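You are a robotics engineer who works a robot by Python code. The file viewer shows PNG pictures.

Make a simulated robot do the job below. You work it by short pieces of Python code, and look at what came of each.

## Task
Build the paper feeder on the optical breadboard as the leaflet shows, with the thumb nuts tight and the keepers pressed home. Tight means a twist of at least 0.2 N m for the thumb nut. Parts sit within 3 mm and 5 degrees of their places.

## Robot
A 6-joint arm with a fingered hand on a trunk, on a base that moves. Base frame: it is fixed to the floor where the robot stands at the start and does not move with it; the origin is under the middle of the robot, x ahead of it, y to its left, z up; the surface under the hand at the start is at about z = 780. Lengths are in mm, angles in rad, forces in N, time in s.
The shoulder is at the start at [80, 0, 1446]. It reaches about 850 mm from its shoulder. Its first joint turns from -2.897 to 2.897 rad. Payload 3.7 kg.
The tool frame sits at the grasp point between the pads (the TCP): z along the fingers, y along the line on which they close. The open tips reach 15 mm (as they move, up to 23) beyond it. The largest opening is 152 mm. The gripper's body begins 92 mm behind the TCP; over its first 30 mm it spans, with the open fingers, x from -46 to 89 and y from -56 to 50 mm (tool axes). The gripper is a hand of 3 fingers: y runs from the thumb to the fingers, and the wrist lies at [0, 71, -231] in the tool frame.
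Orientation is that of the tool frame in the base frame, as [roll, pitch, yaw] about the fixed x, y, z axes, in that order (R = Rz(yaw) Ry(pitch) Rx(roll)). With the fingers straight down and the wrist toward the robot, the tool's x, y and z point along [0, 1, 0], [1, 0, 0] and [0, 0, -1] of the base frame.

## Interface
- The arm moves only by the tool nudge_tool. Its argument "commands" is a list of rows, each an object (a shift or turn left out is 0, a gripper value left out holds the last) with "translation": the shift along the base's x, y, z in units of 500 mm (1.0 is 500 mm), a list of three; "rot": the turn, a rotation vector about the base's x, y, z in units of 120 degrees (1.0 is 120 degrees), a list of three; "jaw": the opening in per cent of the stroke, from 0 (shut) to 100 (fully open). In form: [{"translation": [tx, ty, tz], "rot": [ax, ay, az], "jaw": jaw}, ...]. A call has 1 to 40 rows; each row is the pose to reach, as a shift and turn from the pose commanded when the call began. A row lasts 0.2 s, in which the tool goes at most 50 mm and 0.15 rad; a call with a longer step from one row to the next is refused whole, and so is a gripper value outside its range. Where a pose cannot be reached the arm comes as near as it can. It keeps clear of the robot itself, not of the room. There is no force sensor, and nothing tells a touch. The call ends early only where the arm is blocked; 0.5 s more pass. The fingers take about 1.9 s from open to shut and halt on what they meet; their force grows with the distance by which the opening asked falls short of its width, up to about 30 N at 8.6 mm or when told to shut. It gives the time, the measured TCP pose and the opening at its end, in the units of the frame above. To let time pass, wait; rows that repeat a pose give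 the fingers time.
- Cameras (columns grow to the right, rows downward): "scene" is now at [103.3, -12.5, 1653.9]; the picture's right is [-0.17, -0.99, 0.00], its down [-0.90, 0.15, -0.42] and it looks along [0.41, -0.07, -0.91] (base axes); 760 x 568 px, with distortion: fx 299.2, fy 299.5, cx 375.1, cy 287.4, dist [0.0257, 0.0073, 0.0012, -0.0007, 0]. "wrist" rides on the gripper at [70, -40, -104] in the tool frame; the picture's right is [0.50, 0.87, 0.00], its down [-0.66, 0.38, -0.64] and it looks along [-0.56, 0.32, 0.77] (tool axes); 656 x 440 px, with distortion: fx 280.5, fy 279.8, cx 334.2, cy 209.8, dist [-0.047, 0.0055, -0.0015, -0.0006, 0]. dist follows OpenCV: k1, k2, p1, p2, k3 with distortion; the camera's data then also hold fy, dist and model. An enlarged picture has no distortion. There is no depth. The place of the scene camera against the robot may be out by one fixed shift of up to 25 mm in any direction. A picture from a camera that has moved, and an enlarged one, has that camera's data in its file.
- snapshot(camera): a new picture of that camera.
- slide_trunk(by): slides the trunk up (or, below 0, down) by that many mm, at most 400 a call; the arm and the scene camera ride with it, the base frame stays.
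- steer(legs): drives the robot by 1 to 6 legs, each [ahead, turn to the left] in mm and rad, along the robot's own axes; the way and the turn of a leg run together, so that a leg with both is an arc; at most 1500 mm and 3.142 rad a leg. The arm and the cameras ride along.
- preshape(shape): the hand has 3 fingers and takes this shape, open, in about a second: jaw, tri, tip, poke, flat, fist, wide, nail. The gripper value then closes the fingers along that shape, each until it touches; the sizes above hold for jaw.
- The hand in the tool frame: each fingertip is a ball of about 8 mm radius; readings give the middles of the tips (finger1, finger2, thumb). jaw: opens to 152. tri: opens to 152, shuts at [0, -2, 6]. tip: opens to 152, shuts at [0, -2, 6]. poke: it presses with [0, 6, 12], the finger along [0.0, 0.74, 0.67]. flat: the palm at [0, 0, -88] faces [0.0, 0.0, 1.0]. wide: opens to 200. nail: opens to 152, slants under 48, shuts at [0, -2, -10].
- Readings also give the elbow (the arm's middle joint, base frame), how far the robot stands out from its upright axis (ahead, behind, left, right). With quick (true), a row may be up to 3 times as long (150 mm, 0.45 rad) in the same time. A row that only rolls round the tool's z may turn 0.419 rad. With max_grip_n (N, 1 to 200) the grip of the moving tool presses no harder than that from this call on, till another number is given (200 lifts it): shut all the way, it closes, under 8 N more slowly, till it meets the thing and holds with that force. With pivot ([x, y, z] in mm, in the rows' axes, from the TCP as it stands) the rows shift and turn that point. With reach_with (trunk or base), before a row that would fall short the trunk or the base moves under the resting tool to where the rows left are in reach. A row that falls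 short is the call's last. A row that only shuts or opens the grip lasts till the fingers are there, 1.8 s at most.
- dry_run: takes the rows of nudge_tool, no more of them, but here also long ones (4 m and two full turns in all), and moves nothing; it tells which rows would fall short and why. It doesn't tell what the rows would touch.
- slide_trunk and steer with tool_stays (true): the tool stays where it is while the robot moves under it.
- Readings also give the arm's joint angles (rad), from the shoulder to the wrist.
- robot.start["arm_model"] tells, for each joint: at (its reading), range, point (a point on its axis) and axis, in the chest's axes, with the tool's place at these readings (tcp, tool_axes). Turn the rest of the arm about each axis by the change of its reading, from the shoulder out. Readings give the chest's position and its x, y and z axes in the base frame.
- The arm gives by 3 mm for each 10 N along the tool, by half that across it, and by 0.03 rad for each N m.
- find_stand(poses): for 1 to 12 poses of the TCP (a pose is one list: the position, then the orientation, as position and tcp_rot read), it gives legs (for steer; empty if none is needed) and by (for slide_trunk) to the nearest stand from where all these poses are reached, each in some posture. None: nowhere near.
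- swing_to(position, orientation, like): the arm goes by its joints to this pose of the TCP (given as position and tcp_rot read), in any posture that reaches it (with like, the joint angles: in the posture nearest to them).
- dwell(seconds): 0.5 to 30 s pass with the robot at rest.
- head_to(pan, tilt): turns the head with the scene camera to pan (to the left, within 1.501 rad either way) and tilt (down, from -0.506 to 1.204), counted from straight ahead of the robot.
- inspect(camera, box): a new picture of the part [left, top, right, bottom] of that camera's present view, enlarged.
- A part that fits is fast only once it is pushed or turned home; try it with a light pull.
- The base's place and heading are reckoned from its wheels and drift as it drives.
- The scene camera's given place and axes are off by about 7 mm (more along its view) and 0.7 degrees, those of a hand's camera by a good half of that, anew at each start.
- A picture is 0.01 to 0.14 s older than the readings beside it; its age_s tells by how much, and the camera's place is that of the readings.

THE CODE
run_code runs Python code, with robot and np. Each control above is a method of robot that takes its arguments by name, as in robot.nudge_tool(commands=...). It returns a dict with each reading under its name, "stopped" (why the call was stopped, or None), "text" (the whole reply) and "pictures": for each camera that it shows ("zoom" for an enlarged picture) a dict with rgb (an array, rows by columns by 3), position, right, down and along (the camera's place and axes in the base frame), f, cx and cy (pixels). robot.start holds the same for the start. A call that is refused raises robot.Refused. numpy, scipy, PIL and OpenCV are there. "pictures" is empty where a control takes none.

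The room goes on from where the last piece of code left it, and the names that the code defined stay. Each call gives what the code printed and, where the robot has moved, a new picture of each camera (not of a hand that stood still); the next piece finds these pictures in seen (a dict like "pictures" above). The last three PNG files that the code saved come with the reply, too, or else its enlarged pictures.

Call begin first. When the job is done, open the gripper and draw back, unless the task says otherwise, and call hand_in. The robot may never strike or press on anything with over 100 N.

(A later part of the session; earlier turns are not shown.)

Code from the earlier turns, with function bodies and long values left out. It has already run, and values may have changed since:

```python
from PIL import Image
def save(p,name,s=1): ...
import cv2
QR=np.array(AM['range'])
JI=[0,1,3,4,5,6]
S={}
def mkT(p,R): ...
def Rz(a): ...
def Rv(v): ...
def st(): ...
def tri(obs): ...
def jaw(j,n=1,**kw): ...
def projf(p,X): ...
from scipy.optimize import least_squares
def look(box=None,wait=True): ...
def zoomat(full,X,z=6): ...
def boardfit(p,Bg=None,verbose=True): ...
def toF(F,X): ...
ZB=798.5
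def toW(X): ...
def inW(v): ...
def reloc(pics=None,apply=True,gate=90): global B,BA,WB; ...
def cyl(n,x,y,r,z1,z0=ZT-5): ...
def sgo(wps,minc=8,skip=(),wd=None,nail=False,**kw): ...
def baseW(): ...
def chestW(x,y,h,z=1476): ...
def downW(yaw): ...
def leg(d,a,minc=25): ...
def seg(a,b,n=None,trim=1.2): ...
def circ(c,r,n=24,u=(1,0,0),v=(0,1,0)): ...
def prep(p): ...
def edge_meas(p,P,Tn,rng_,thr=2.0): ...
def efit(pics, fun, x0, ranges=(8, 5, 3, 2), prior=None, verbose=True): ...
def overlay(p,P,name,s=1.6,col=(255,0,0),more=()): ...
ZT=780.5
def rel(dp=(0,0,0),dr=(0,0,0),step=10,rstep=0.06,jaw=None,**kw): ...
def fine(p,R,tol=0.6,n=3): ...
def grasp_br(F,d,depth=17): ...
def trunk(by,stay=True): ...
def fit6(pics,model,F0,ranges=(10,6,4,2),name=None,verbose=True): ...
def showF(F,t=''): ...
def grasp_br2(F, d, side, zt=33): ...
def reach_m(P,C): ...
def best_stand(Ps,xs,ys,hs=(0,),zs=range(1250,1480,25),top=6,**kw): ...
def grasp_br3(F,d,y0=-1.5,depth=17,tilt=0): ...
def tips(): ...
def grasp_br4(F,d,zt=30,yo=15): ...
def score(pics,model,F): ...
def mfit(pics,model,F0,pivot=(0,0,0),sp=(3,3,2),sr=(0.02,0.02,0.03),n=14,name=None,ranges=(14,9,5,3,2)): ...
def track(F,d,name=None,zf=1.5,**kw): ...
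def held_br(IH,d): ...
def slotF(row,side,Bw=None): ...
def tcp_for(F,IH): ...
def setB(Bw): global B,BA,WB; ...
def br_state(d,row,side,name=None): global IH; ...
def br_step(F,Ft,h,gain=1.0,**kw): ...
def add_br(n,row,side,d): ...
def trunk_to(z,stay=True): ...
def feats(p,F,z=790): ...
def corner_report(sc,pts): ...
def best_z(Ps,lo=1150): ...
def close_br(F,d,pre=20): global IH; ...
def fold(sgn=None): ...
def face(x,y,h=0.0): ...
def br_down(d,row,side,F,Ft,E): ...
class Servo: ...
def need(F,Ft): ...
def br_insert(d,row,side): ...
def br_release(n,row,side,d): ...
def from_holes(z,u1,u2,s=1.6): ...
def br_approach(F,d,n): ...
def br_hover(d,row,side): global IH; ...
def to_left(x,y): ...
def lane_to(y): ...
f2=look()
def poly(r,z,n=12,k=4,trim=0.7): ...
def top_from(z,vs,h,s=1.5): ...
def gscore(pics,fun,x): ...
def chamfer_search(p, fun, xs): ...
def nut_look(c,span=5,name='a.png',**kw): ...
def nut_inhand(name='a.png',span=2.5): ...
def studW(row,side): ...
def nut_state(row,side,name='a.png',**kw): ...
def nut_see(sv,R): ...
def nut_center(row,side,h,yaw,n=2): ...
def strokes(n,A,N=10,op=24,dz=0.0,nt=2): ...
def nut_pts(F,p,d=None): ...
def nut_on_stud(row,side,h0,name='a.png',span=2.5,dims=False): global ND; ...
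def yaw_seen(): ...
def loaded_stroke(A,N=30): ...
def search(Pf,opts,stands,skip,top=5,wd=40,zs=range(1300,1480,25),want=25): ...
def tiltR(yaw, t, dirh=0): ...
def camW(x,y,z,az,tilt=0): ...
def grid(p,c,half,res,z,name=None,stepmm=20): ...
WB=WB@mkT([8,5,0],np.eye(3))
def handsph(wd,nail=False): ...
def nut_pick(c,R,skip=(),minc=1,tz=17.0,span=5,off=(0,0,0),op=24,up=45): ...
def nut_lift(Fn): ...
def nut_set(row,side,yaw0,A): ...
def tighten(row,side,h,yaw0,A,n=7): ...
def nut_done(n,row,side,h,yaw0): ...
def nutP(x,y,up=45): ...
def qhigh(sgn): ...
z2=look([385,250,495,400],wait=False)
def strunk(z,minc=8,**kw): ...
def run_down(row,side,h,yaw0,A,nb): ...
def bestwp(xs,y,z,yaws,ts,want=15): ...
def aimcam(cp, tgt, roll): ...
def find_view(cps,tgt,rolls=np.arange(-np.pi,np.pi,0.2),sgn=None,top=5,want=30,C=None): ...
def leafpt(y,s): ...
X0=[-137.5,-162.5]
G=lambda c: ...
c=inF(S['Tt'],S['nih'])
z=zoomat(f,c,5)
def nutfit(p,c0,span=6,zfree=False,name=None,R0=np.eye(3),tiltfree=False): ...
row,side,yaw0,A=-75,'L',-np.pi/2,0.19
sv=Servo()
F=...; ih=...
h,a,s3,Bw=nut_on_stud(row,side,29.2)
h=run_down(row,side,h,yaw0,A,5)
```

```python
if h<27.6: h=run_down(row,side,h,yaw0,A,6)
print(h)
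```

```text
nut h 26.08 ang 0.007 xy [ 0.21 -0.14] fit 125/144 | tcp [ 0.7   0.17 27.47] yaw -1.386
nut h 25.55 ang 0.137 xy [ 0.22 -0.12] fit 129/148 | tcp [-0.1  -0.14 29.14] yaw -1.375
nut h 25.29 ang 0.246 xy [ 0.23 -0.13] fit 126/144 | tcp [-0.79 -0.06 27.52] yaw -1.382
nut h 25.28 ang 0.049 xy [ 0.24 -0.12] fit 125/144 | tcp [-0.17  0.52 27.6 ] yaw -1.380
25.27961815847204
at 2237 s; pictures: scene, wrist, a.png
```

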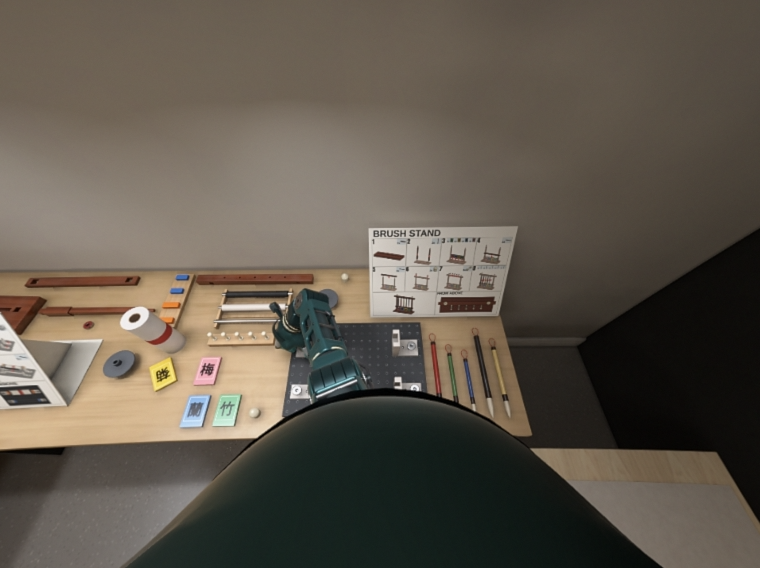

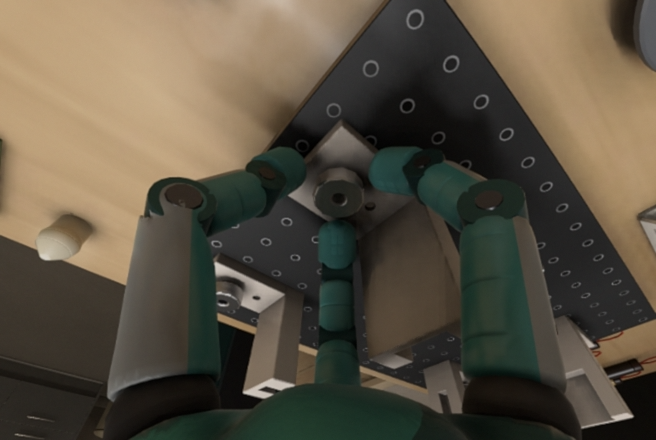

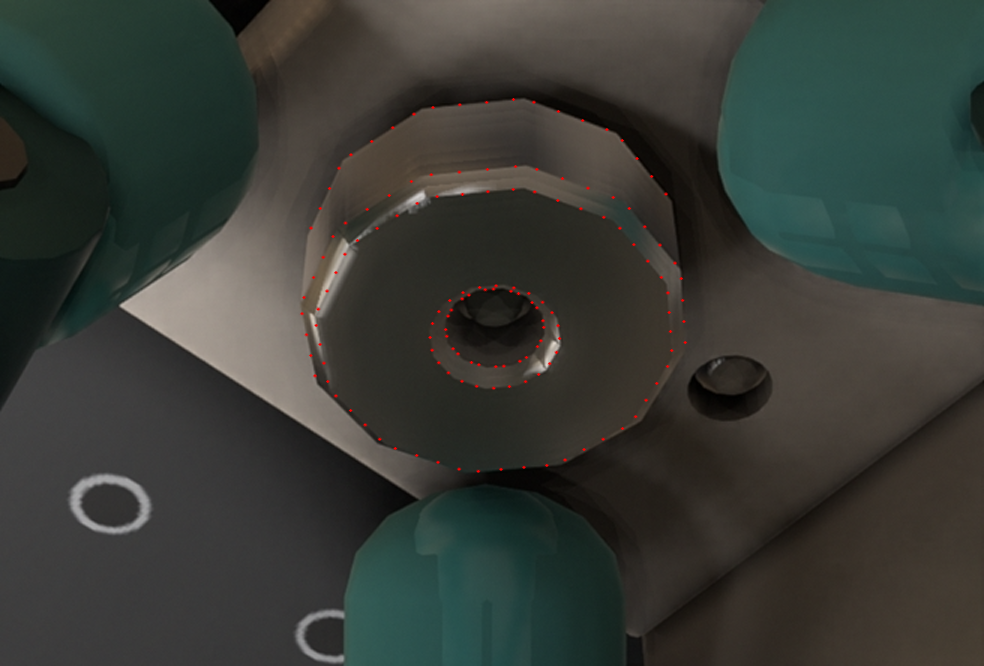

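```python
h=tighten(row,side,h,yaw0,0.21,n=12)
```

```text
nut h 25.28 ang 0.049 xy [ 0.24 -0.11] fit 128/144 | tcp [ 0.98 -0.33 27.49] yaw -1.363
twist given back 0.0062 rad -> 0.21 N m [[14.7, 8.0, 5.8], [-16.2, 9.5, 5.7], [-0.1, -17.2, 5.8]]
nut h 25.24 ang 0.309 xy [ 0.21 -0.13] fit 135/148 | tcp [-0.06 -0.03 27.67] yaw -1.359
   gained 0.264
twist given back 0.0076 rad -> 0.25 N m [[15.9, 9.3, 4.9], [-15.0, 8.3, 4.8], [0.4, -18.3, 5.3]]
nut h 25.24 ang 0.062 xy [ 0.24 -0.12] fit 127/144 | tcp [ 0.15 -0.81 27.91] yaw -1.362
   gained 0.247
twist given back 0.0106 rad -> 0.35 N m [[13.2, 7.6, 6.3], [-17.0, 8.6, 5.1], [0.0, -18.8, 5.5]]
nut h 25.19 ang 0.365 xy [ 0.23 -0.13] fit 129/144 | tcp [ 1.39 -0.75 26.94] yaw -1.363
   gained 0.221
twist given back 0.0092 rad -> 0.31 N m [[13.3, 8.1, 4.9], [-16.2, 8.6, 4.9], [0.3, -19.0, 5.2]]
nut h 25.17 ang 0.326 xy [ 0.22 -0.13] fit 136/148 | tcp [ 0.21 -0.78 27.83] yaw -1.360
   gained 0.038
twist given back 0.0105 rad -> 0.35 N m [[15.4, 8.8, 5.0], [-14.3, 7.8, 4.9], [-0.1, -18.2, 4.5]]
nut h 25.20 ang 0.207 xy [ 0.23 -0.12] fit 127/144 | tcp [ 0.18 -0.27 27.26] yaw -1.363
   gained 0.119
twist given back 0.0125 rad -> 0.42 N m [[14.7, 8.4, 6.3], [-15.7, 8.1, 5.9], [-0.5, -17.1, 4.8]]
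nut h 25.16 ang 0.091 xy [ 0.18 -0.14] fit 128/144 | tcp [ 0.97 -0.94 28.16] yaw -1.361
   gained 0.117
twist given back 0.0111 rad -> 0.37 N m [[13.4, 8.2, 4.2], [-15.0, 8.8, 5.0], [0.2, -19.6, 4.9]]
nut h 25.17 ang 0.005 xy [ 0.22 -0.14] fit 126/144 | tcp [ 0.27 -1.31 27.43] yaw -1.360
   gained 0.085
twist given back 0.0124 rad -> 0.41 N m [[13.9, 7.9, 5.1], [-14.8, 8.9, 6.5], [0.3, -18.8, 5.1]]
nut h 25.20 ang 0.511 xy [ 0.24 -0.11] fit 128/144 | tcp [ 0.28 -1.05 27.4 ] yaw -1.362
   gained 0.018
at 2293 s; pictures: scene, wrist, a.png
```

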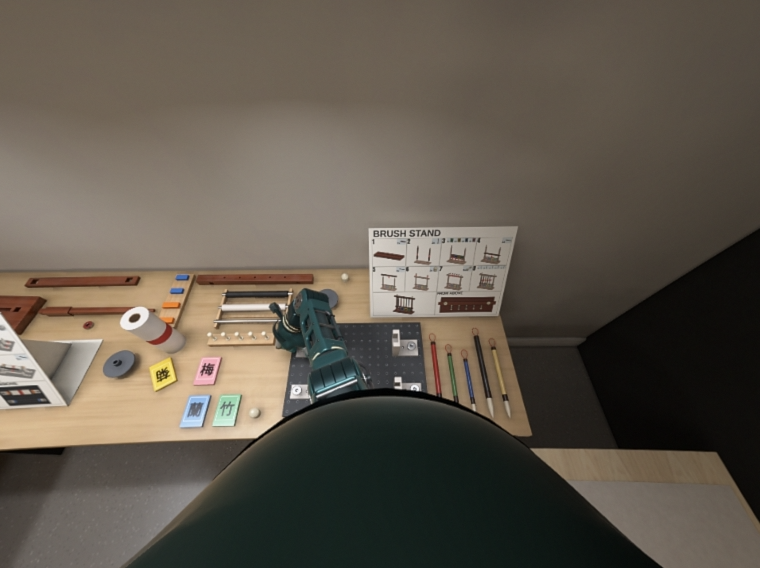

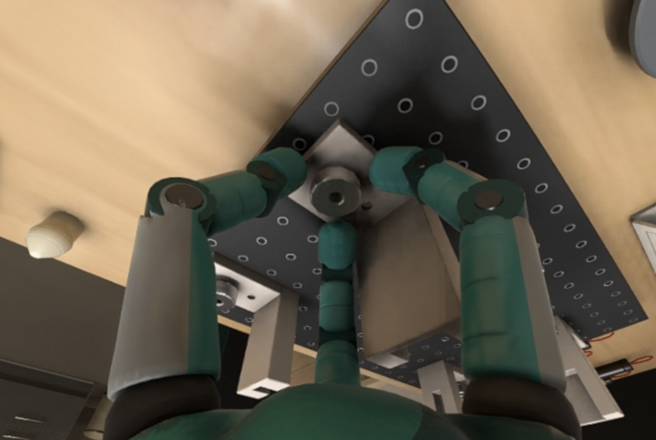

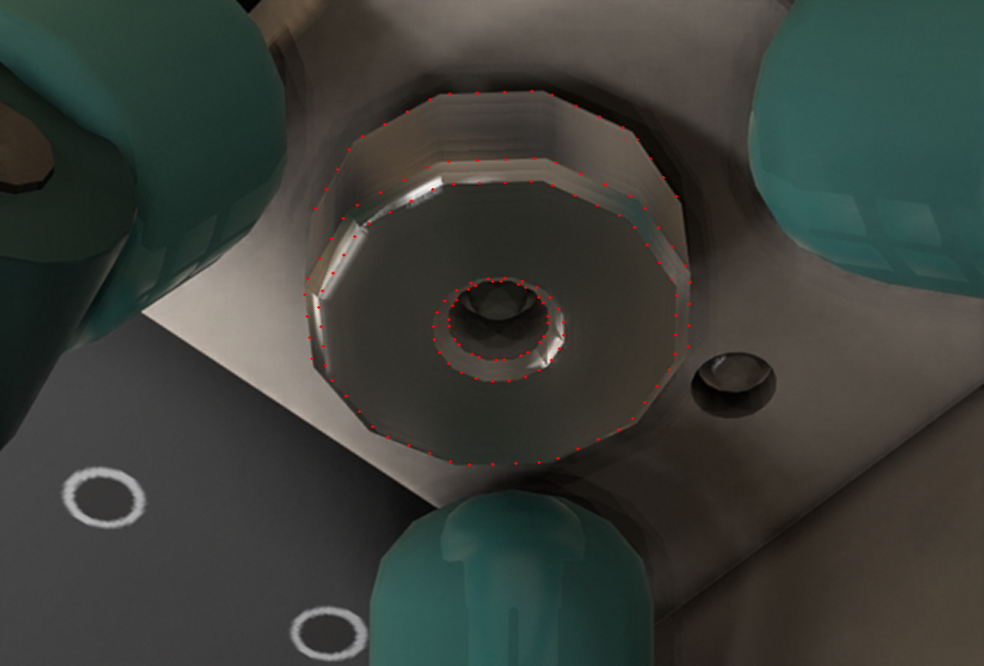

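```python
nut_done('TL',row,side,h,yaw0)
jaw(60,max_grip_n=10)
st(); print(S['r']['trunk travel left (down, up)'])
o=find_view([(x,y,z) for x in (0,30,60) for y in (-92,-40) for z in (930,960)],(108,-92,800),sgn=-1)
```

```text
clear: TL 11(f21@0), board 27(f10@0)
p [ 423.6 -466.   936.2] z [-0.01 -0.   -1.  ] yawY -1.757 w 91.1 q [-0.39  0.29  1.48  0.64 -1.49  1.99] base [ -59.9 -600.1   -0.2] chest z 1466 t 2297.6
[-828.0, 12.0]
at 2298 s; pictures: scene, wrist
```

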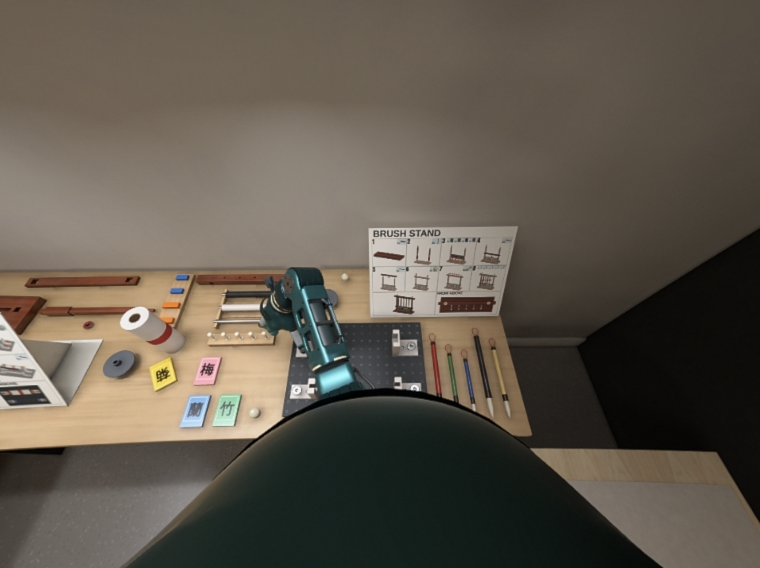

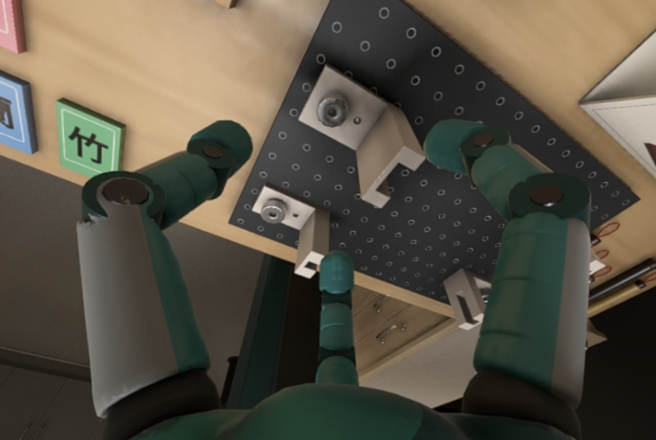

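```python
print(QR[JI])
def RW(x,z):
    x=np.array(x,float); z=np.array(z,float); z/=np.linalg.norm(z); x=x-z*(x@z); x/=np.linalg.norm(x); return WB[:3,:3]@np.array([x,np.cross(z,x),z]).T
def horR(azup,h=0,pitch=0):
    # tool z level along heading h (pitched down by pitch); the tool azimuth azup points up
    z=np.array([np.cos(h)*np.cos(pitch),np.sin(h)*np.cos(pitch),-np.sin(pitch)]); return RW([0,0,1],z)@Rz(-azup)
def scan(Ps,xs,ys,hs=(0,),zs=range(1000,1480,50),top=4,lab=''):
    out=[]
    for x in xs:
        for y in ys:
            for h in hs:
                for z in zs:
                    C=chestW(x,y,h,z); m=9
                    for P in Ps:
                        m=min(m,reach_m(P,C)[0])
                        if m<-1: break
                    out.append((m,x,y,h,z))
    out.sort(reverse=True)
    for o in out[:top]:
        C=chestW(*o[1:]); print(lab,np.round(o,2).tolist(),[reach_m(P,C)[1][JI].round(2).tolist() for P in (Ps[0],Ps[-1])] if o[0]>-9 else None)
    return out
for az in (-90,-60,-30,0,30,60,90):
    Ps=[(inW([x,-187,ZB+38]),horR(np.radians(az))) for x in (-340,-280)]
    o=scan(Ps,(-630,-700,-770,-840),(-280,-187,-90,0,100),top=2,lab='az %d'%az)
```

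```text
[[-2.86  2.86]
 [-1.15  2.16]
 [ 0.03  2.57]
 [-2.86  2.86]
 [-2.01  0.96]
 [-3.    3.  ]]
az -90 [0.35, -840.0, 100.0, 0.0, 1200.0] [[0.99, 0.2, 1.09, 2.43, -1.34, 0.97], [0.86, 0.34, 0.87, 2.5, -1.32, 0.82]]
az -90 [0.34, -840.0, 100.0, 0.0, 1000.0] [[0.99, 0.19, 1.88, 2.09, -0.83, 1.65], [0.86, 0.29, 1.74, 2.12, -0.75, 1.51]]
az -60 [0.43, -840.0, 100.0, 0.0, 1000.0] [[1.04, 0.28, 1.79, 2.06, -1.2, 1.29], [0.91, 0.37, 1.64, 2.04, -1.12, 1.18]]
az -60 [0.39, -840.0, 100.0, 0.0, 1150.0] [[1.04, 0.24, 1.27, 2.17, -1.5, 0.8], [0.91, 0.36, 1.09, 2.2, -1.43, 0.67]]
az -30 [0.5, -840.0, 100.0, 0.0, 1000.0] [[1.07, 0.37, 1.75, 1.92, -1.51, 0.98], [0.95, 0.45, 1.61, 1.86, -1.42, 0.89]]
az -30 [0.44, -840.0, 100.0, 0.0, 1050.0] [[1.07, 0.32, 1.63, 1.92, -1.57, 0.82], [0.95, 0.41, 1.48, 1.88, -1.48, 0.72]]
az 0 [0.38, -840.0, 0.0, 0.0, 1000.0] [[0.94, 0.23, 2.13, 1.62, -1.62, 0.79], [0.8, 0.32, 1.98, 1.52, -1.52, 0.74]]
az 0 [0.32, -840.0, 0.0, 0.0, 1300.0] [[0.94, 0.17, 1.01, 1.55, -1.63, -0.4], [0.8, 0.33, 0.77, 1.6, -1.51, -0.48]]
az 30 [0.35, -840.0, 100.0, 0.0, 1250.0] [[1.07, 0.32, 1.13, 1.23, -1.66, -0.57], [0.95, 0.44, 0.93, 1.25, -1.51, -0.6]]
az 30 [0.31, -840.0, 0.0, 0.0, 1350.0] [[0.92, 0.17, 0.93, 1.29, -1.41, -0.85], [0.78, 0.35, 0.66, 1.37, -1.27, -0.92]]
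az 60 [0.41, -840.0, 100.0, 0.0, 1300.0] [[1.04, 0.26, 1.12, 1.0, -1.36, -1.0], [0.91, 0.39, 0.92, 1.03, -1.21, -1.0]]
az 60 [0.38, -770.0, 100.0, 0.0, 1350.0] [[1.22, 0.23, 0.96, 1.0, -1.4, -1.26], [1.06, 0.34, 0.8, 1.06, -1.25, -1.24]]
az 90 [0.38, -840.0, 100.0, 0.0, 1100.0] [[0.99, 0.24, 1.98, 0.69, -1.62, -0.73], [0.86, 0.33, 1.84, 0.62, -1.52, -0.67]]
az 90 [0.37, -840.0, 100.0, 0.0, 1350.0] [[0.99, 0.22, 1.03, 0.93, -0.92, -1.46], [0.86, 0.36, 0.8, 0.98, -0.77, -1.45]]
at 2298 s; pictures: none, as the robot has not moved
```

```python
sgo([(inW([-120,-100,1020]),downW(-1.9))]); fold(1); leg(110,0); reloc(); print(baseW())
Cs=S['C'].copy(); Cs[2,3]=1400
o=find_view([(x,y,z) for x in (0,30,60,108) for y in (-150,-92,-40) for z in (930,960)],(108,-92,800),sgn=1,C=Cs)
```

```text
clear: 
clear: leaf2 33(f20@42)
reloc: 413 of 1091, turn 0.0004, shift [-5.23  0.83] at [-21. 194.] spread [133. 378.]
[-409.22 -246.63   -0.01]
m 0.25 c 13 (0, -150, 960) roll 2.7 [-0.66  0.4   1.13 -0.98 -1.75 -1.33]
m 0.34 c 11 (0, -150, 960) roll 2.5 [-0.72  0.34  1.15 -1.11 -1.67 -1.36]
m 0.18 c 15 (0, -150, 960) roll 2.9 [-0.59  0.45  1.1  -0.84 -1.83 -1.28]
m 0.12 c 15 (0, -150, 960) roll 3.1 [-0.52  0.49  1.07 -0.7  -1.89 -1.22]
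m 0.09 c 16 (0, -150, 960) roll -3.1 [-0.49  0.51  1.05 -0.64 -1.91 -1.19]
at 2313 s; pictures: scene, wrist
```

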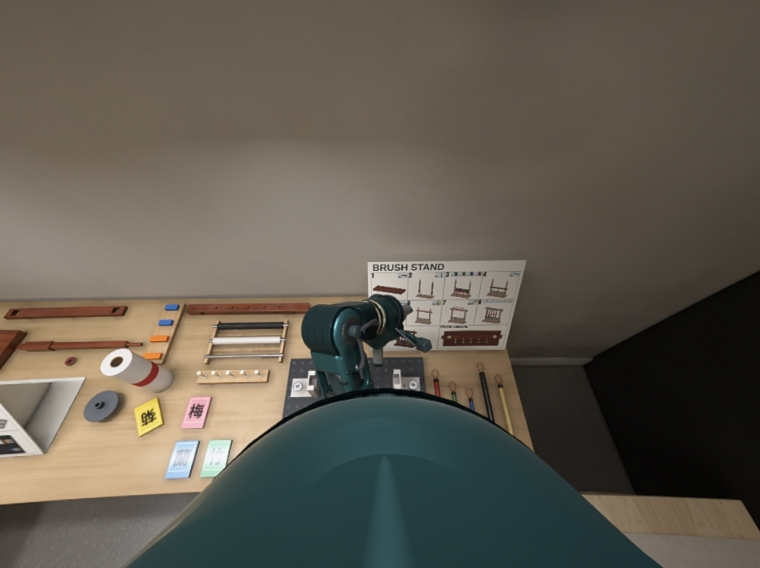

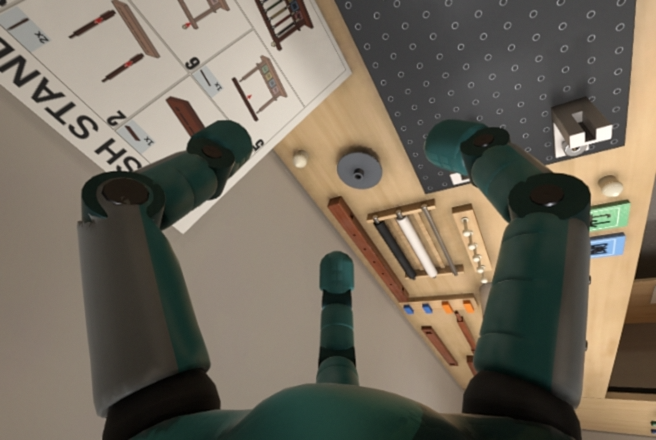

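```python
jaw(45)
sgo([(inW([60,-92,1010]),tiltR(2.1,.15))]); strunk(1430)
sgo([(inW([100,-92,850]),downW(2.3))])
f1=look(); z1=zoomat(f1,inW([108,-92,803]),3.2); save(z1,'a.png',1.6)
sgo([(inW([100,-80,850]),downW(1.2))])
f2=look(); z2=zoomat(f2,inW([108,-92,803]),3.2); save(z2,'b.png',1.6)
z2b=zoomat(f2,inW([108,-92,812]),6); save(z2b,'c.png',1.6)
```

```text
clear: 
clear: fl2 16(th0@10)
clear: fl2 16(f20@0)
wp [ 579. -545.  850.] q [-0.51  0.79  0.38 -0.57 -1.59 -0.88] marg -9.00 elbow [ 382. -550. 1216.] wrist [ 597. -480. 1081.]
margin -9.00 jump 0.09
Traceback (most recent call last):
  File "code156", line 6, in <module>
    sgo([(inW([100,-80,850]),downW(1.2))])
    ~~~^^^^^^^^^^^^^^^^^^^^^^^^^^^^^^^^^^^
  File "code42", line 52, in sgo
    return go(wps,**kw)
  File "code10", line 23, in go
    check(wps); raise Exception('path infeasible')
                ^^^^^^^^^^^^^^^^^^^^^^^^^^^^^^^^^^
Exception: path infeasible
at 2320 s; pictures: scene, wrist, a.png
```

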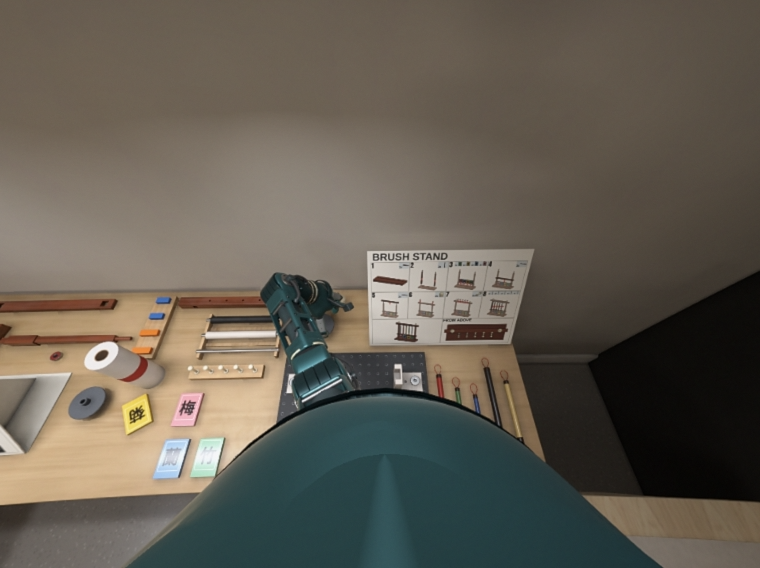

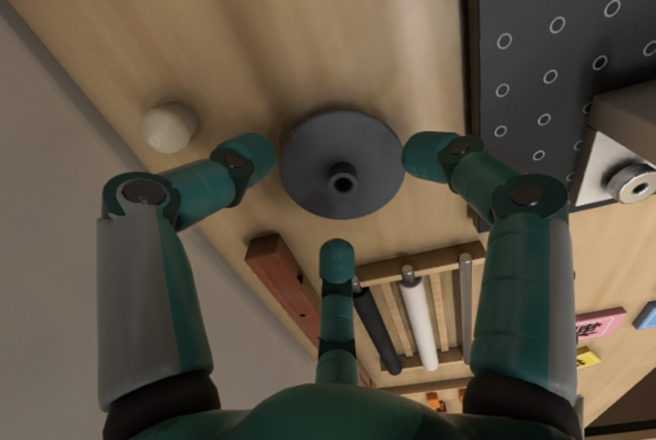

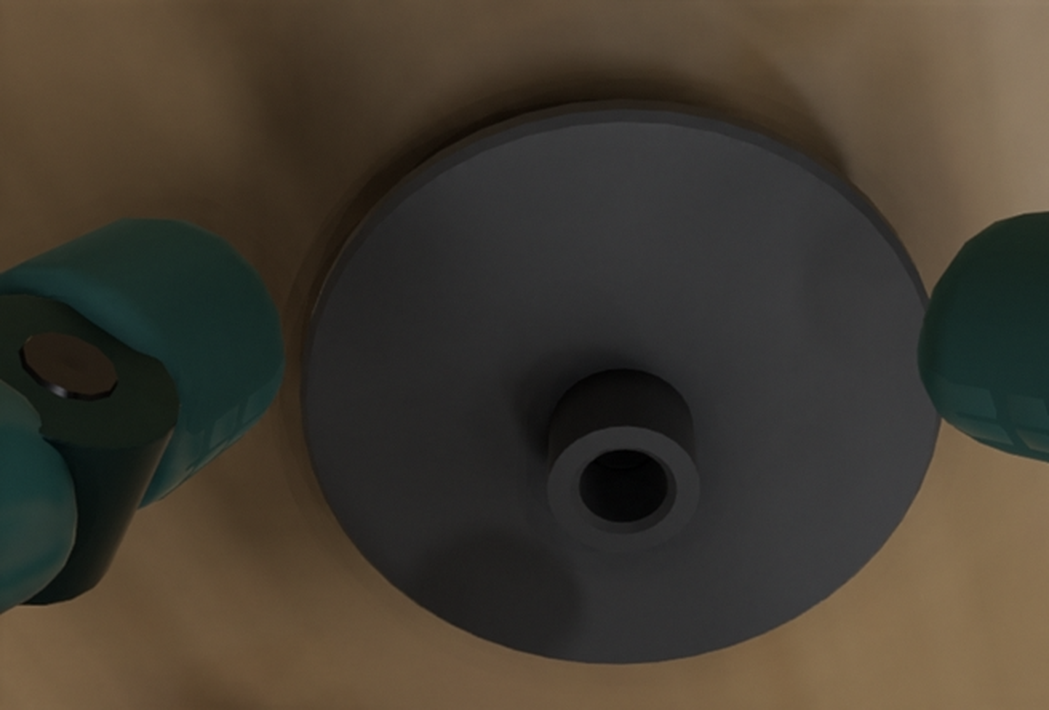

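```python
def bright(p,name,s=1.6,g=0.55):
    im=p['rgb'] if isinstance(p,dict) else p
    im=(255*(im/255.)**g).astype(np.uint8); Image.fromarray(cv2.resize(im,None,fx=s,fy=s,interpolation=cv2.INTER_CUBIC)).save(name)
z1b=zoomat(f1,inW([108,-92,812]),6)
sgo([(inW([80,-50,880]),downW(1.7))])
f2=look(); z2=zoomat(f2,inW([108,-92,803]),3.2); z2b=zoomat(f2,inW([108,-92,812]),6)
bright(z1b,'a.png'); bright(z2,'b.png'); bright(z2b,'c.png')
```

```text
clear: fl2 20(th0@0)
at 2322 s; pictures: scene, wrist, a.png, b.png, c.png
```

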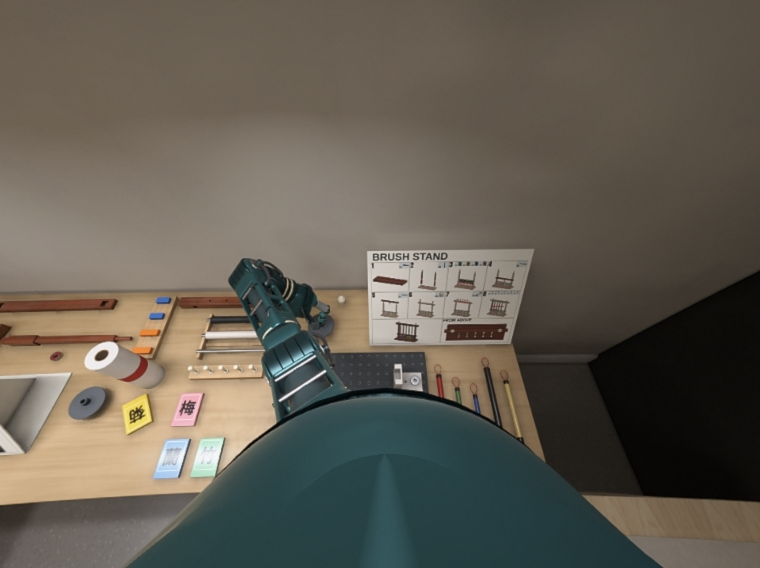

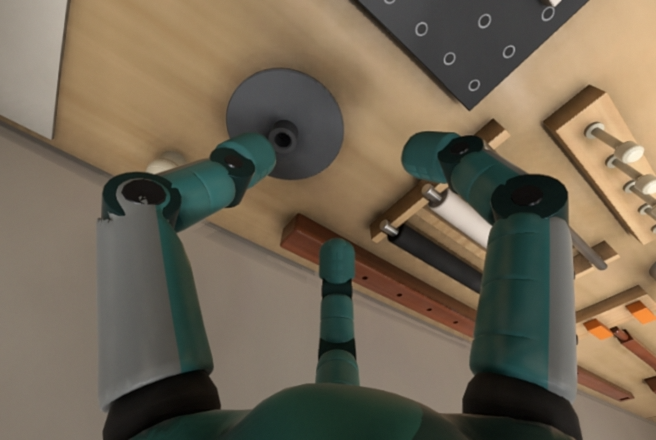

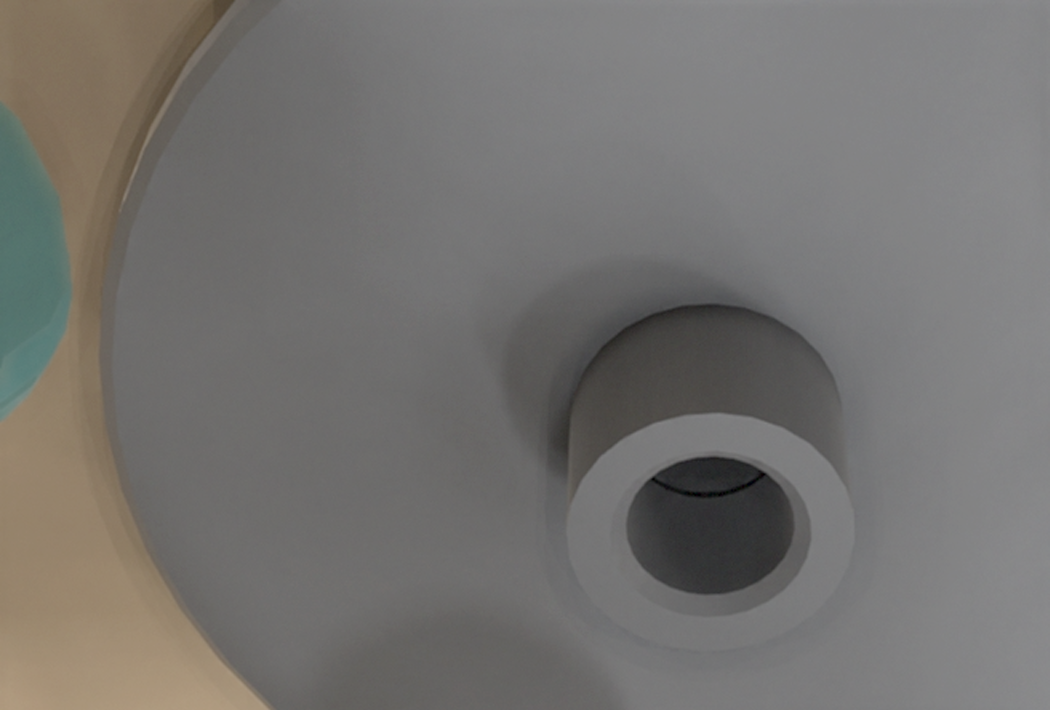

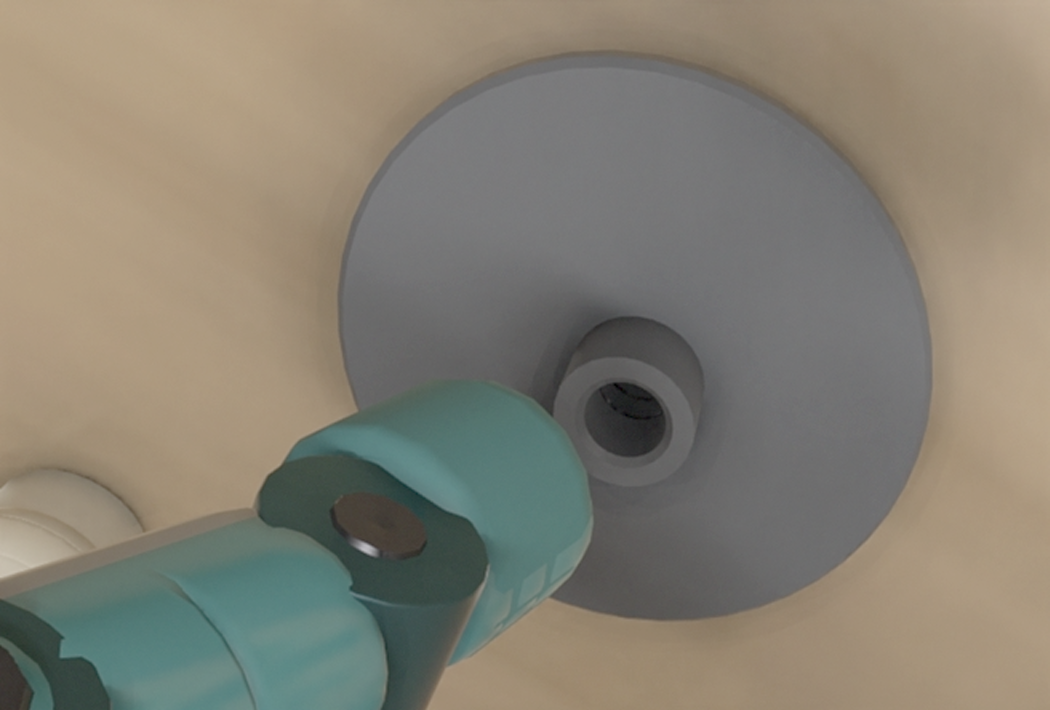

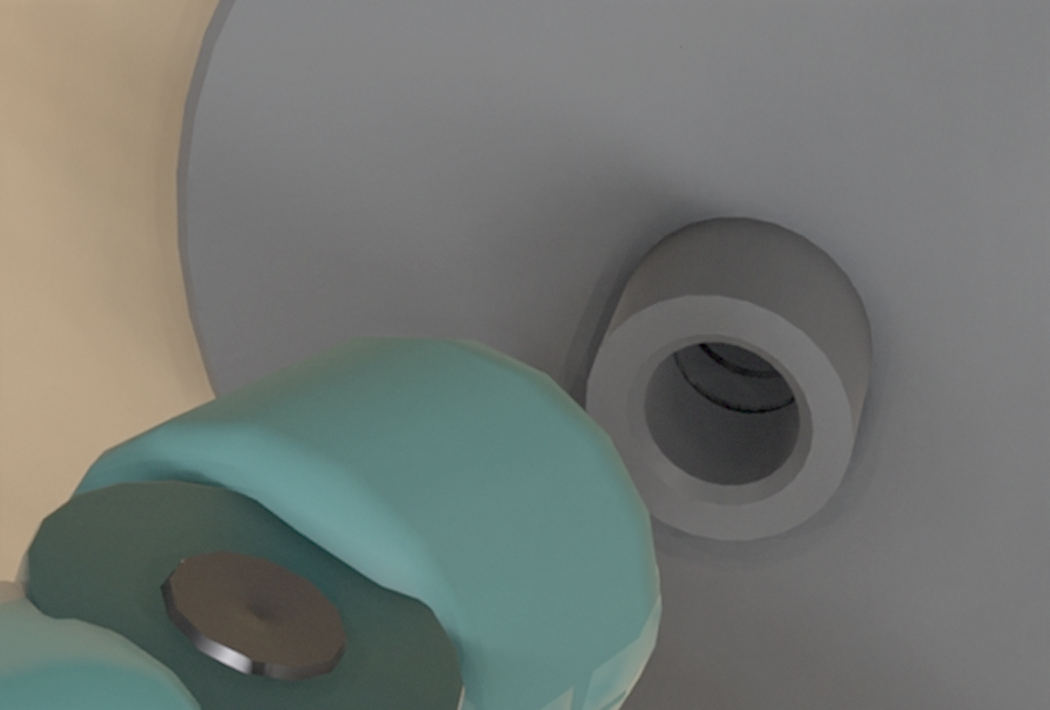

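```python
def rev_geo(M,c):
    # M: dict circles [(r,z,n)], sil [(r,z0,z1,n)], solids [(rin,rout,z0,z1)]; c camera in the part's frame
    P=[];T=[]
    for r,z,n in M['cir']:
        a,b=circ((0,0,z),r,n); P.append(a);T.append(b)
    d=np.hypot(c[0],c[1]); a0=np.arctan2(c[1],c[0])
    for r,z0,z1,n in M.get('sil',()):
        da=np.arccos(min(r/d,0.999))
        for s in (-1,1):
            e=r*np.array([np.cos(a0+s*da),np.sin(a0+s*da)]); a,b=seg([*e,z0],[*e,z1],n,1.0); P.append(a);T.append(b)
    return np.vstack(P),np.vstack(T)
_TS=np.r_[np.arange(0.5,6,0.5),np.arange(6,40,1.),np.arange(40,260,2.)]
def rev_vis(M,P,c):
    D=c-P; L=np.linalg.norm(D,axis=1); D/=L[:,None]; Q=P[:,None]+D[:,None]*np.minimum(_TS[None],L[:,None])[...,None]; r=np.hypot(Q[...,0],Q[...,1]); z=Q[...,2]; hid=np.zeros(len(P),bool)
    for ri,ro,z0,z1 in M['sol']: hid|=((r>ri+(0.06 if ri>0 else -1))&(r<ro-0.06)&(z>z0+0.06)&(z<z1-0.06)).any(1)
    return ~hid
def rev_place(M,F,p,vis=True,occ=()):
    c=toF(F,p['position']); P,T=rev_geo(M,c); Pw=P@F[:3,:3].T+F[:3,3]; v=None
    if vis:
        v=rev_vis(M,P,c)
        for Mo,Fo in occ: v&=rev_vis(Mo,(Pw-Fo[:3,3])@Fo[:3,:3],toF(Fo,p['position']))
    return Pw,T@F[:3,:3].T,v
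def efit2(pics,fun,x0,ranges=(8,5,3,2),prior=None,thr=1.5):
    x=np.array(x0,float)
    for rg in ranges:
        M=[]
        for p in pics:
            P,Tn,vis=fun(x,p,True); m,n,ok=edge_meas(p,P,Tn,rg,thr); M.append((m,n,ok&vis))
        def res(x):
            o=[((projf(p,fun(x,p,False)[0])-m)*n).sum(1)[ok] for p,(m,n,ok) in zip(pics,M)]
            return np.concatenate(o+([] if prior is None else [prior(x)]))
        r=least_squares(res,x,loss='cauchy',f_scale=max(0.5,rg/5),x_scale='jac',max_nfev=25); x=r.x
    sd=np.sqrt(np.abs(np.diag(np.linalg.pinv(r.jac.T@r.jac))))*0.5
    s,n=gscore(pics,lambda x,p: fun(x,p,True),x)
    return x,sd,s,n
def show2(p,fun,x,name,s=1.6,g=0.6):
    P,_,v=fun(x,p,True); q=dict(p); q['rgb']=(255*(p['rgb']/255.)**g).astype(np.uint8); overlay(q,P[v],name,s)
def flM(R=40,t=4,rh=9,hh=14,rb=5.3,ch=1,rs=12.2,hs=14):
    # origin: the disc's face that meets the roll; +z toward the hub
    return dict(cir=[(R,t,72),(R,0,72),(rh,t,24),(rh,t+hh,36),(rb,t+hh-ch,28),(rb+ch,t+hh,20)],sil=[(rh,t,t+hh,6)],sol=[(rb,R,0,t),(rb,rh,t,t+hh-ch),(rb+ch,rh,t,t+hh),(rb,rs,-hs,0)])
X1,e1=tri([(z1,(623/1.6,487/1.6)),(z2,(626/1.6,421/1.6))]); print(toW(X1),e1)
def fun(x,p,vis):
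    k=0 if p is z1 or p is z1b else 1
    return rev_place(flM(*x[3:9]),mkT(x[:3]+(x[9:12] if k else 0),np.eye(3)),p,vis)
x0=np.r_[X1-[0,0,18],40,4,9,14,5.3,1,0,0,0]
x,sd,s,n=efit2([z1,z2],fun,x0,(20,12,6,3),prior=lambda x: np.r_[x[9:12]*8])
x,sd,s,n=efit2([z1,z2,z1b,z2b],fun,x,(6,3,2),prior=lambda x: np.r_[x[9:12]*3])
print(toW(x[:3]),x[3:],sd.round(2),s,n); show2(z1,fun,x,'a.png'); show2(z1b,fun,x,'b.png'); show2(z2,fun,x,'c.png')
```

```text
[ 99.74 -80.05 818.29] [0.3, 0.3]
[ 99.12 -81.59 804.32] [39.39  2.92  8.81 12.89  5.18  0.01  0.09  1.19  0.06] [0.18 0.38 0.69 0.17 0.09 0.04 0.06 0.02 0.01 0.2  0.36 0.13] 455.52523882325886 828
at 2322 s; pictures: a.png, b.png, c.png
```

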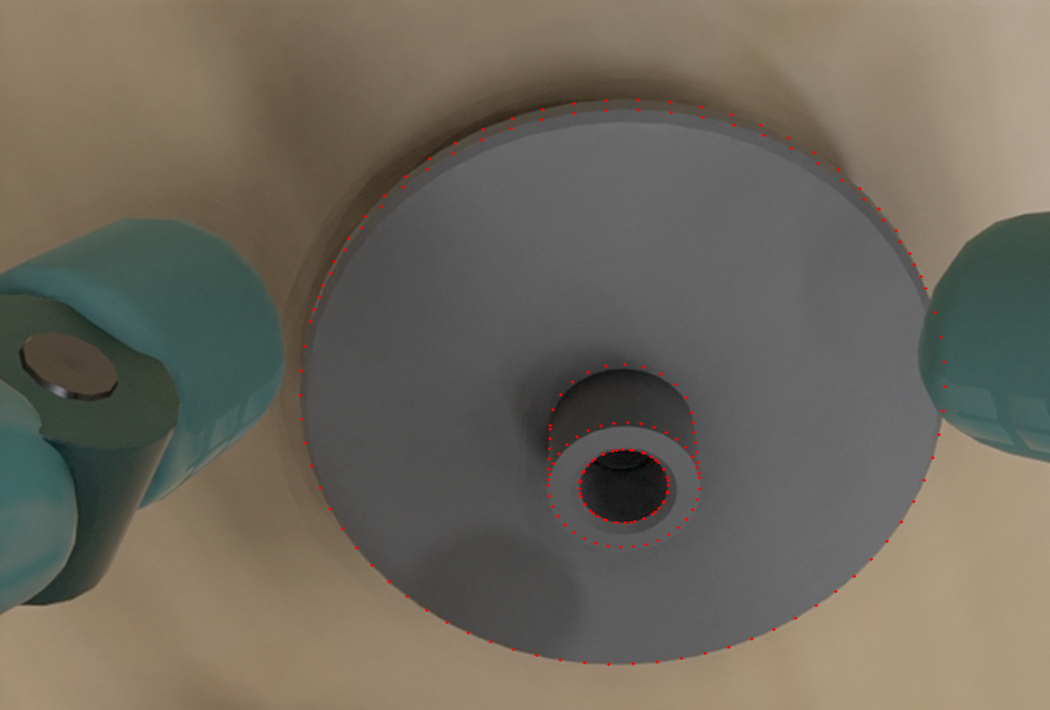

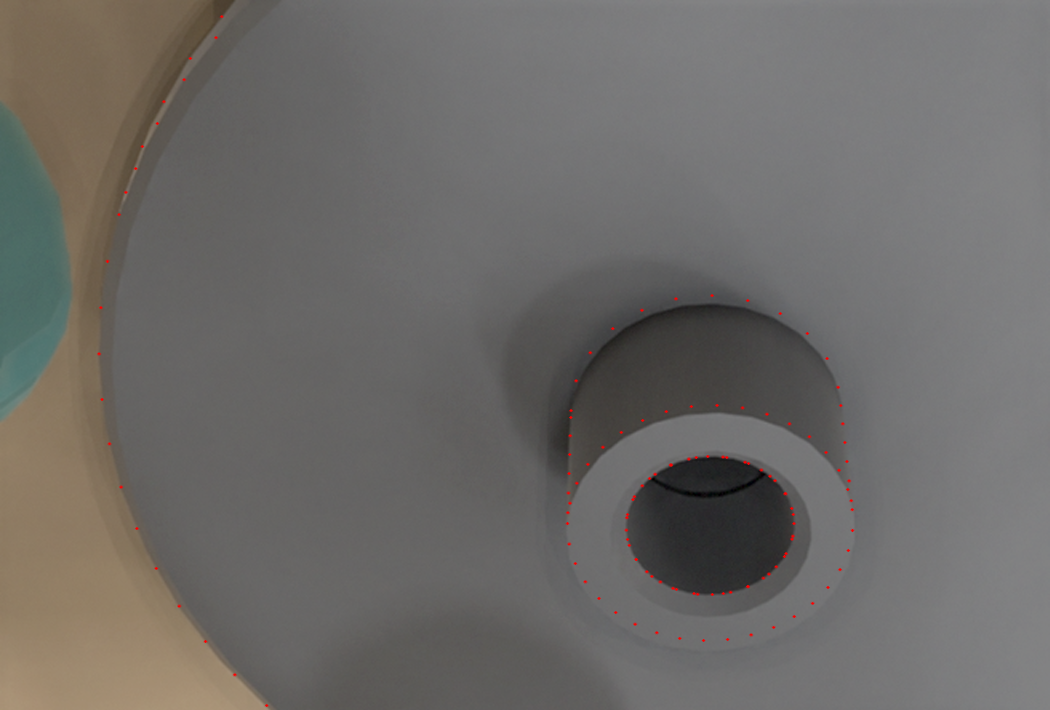

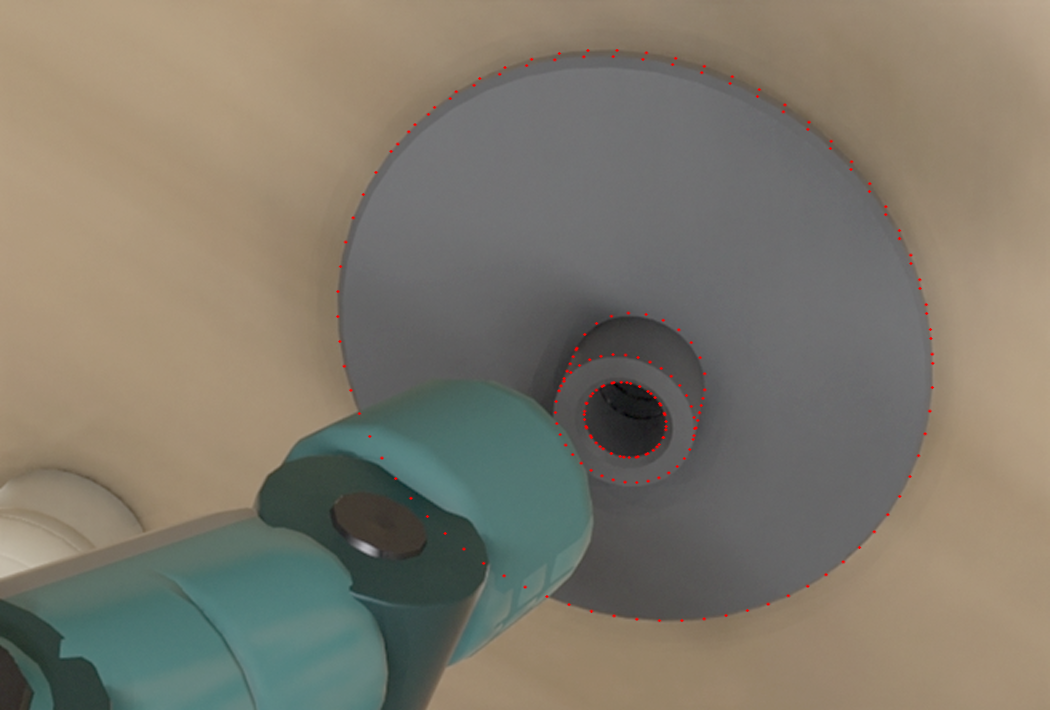

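```python
def flM(R=40,t=4,rh=9,hh=13,rb=5.3,cr=1,rs=12.2,hs=16,ch=1):
    return dict(cir=[(R-cr,t,60),(R,t-cr,60),(R,cr,60),(rh,t,24),(rh,t+hh,36),(rb,t+hh-ch,28),(rb+ch,t+hh,14)],sil=[(rh,t,t+hh,6)],
                sol=[(rb,R-cr,0,t),(rb,R,cr,t-cr),(rb,rh,t,t+hh-ch),(rb+ch,rh,t,t+hh),(rb,rs,-hs,0)])
def fun(x,p,vis):
    k=0 if p is z1 or p is z1b else 1
    return rev_place(flM(*x[3:9]),mkT(x[:3]+(x[9:12] if k else 0),np.eye(3)),p,vis)
x0=np.r_[x[:3]-[0,0,1],39.5,4,8.85,13,5.2,1,x[9:12]]
xf,sd,s,n=efit2([z1,z2,z1b,z2b],fun,x0,(4,3,2),prior=lambda x: np.r_[x[9:12]*0.5,np.tile((x[5]-9)*30,6),np.tile((x[4]-4)*3,3)])
print(toW(xf[:3]),xf[3:],sd.round(2),s,n); show2(z1,fun,xf,'a.png'); show2(z1b,fun,xf,'b.png')
Bw=boardfit(f1); Bw2=boardfit(f2)
```

```text
[ 99.54 -80.03 800.76] [40.05  5.01  9.   13.04  5.27  0.99  0.9  -0.15 -0.44] [0.04 0.09 0.18 0.04 0.09 0.01 0.03 0.01 0.02 0.05 0.08 0.07] 589.6819116039408 978
board: n 8 rms 0.03 shift [ 1.25 -1.57  0.66] rot [0.13 1.11 0.92]
board: n 5 rms 0.03 shift [ 1.92 -1.67  0.85] rot [-2.59  3.55  1.4 ]
at 2322 s; pictures: a.png, b.png
```

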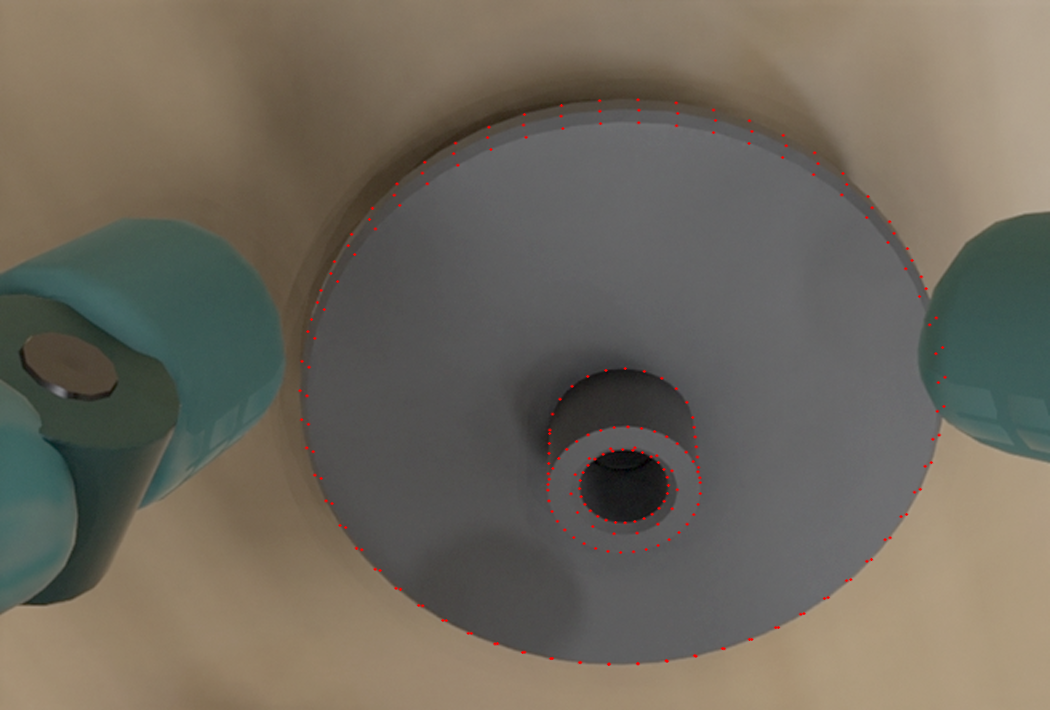

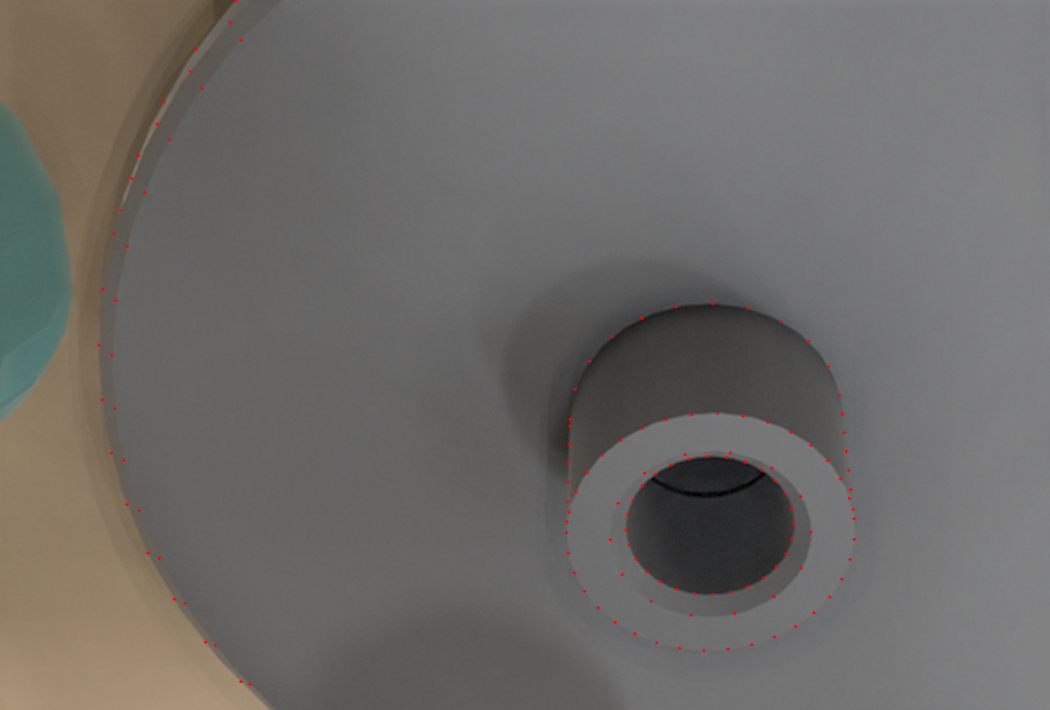

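```python
FL=flM(40,5,9,13,5.28,1,12.2,20); Ffl2=mkT(xf[:3],np.eye(3)); cyl('fl2',*toW(xf[:3])[:2],40,ZT+38)
jaw(30)
Ps=[(inW([25,148,z]),downW(np.pi)) for z in (812,900)]
print([reach_m(P,chestW(*baseW(),z))[0].__round__(2) for z in (1300,1350,1400,1450) for P in Ps])
sgo([(inW([50,-30,930]),downW(2.2))]); strunk(1340)
sgo([(inW([40,70,930]),downW(2.6))])
f1=look(); grid(f1,(70,140),(160,130),0.3,ZT+28,'a.png')
za=zoomat(f1,inW([25,40,808]),4); bright(za,'b.png',g=0.8)
```

```text
[np.float64(0.7), np.float64(0.45), np.float64(0.54), np.float64(0.58), np.float64(0.1), np.float64(0.72), -9, np.float64(0.47)]
clear: 
Traceback (most recent call last):
  File "code160", line 6, in <module>
    sgo([(inW([50,-30,930]),downW(2.2))]); strunk(1340)
                                           ~~~~~~^^^^^^
  File "code117", line 5, in strunk
    assert q is not None and margin(q)>0,('reach',zz,q)
           ^^^^^^^^^^^^^^^^^^^^^^^^^^^^^
AssertionError: ('reach', np.float64(1340.0), array([-0.7 ,  0.49,  0.  ,  1.63, -0.79, -2.02, -1.91]))
at 2325 s; pictures: scene, wrist
```

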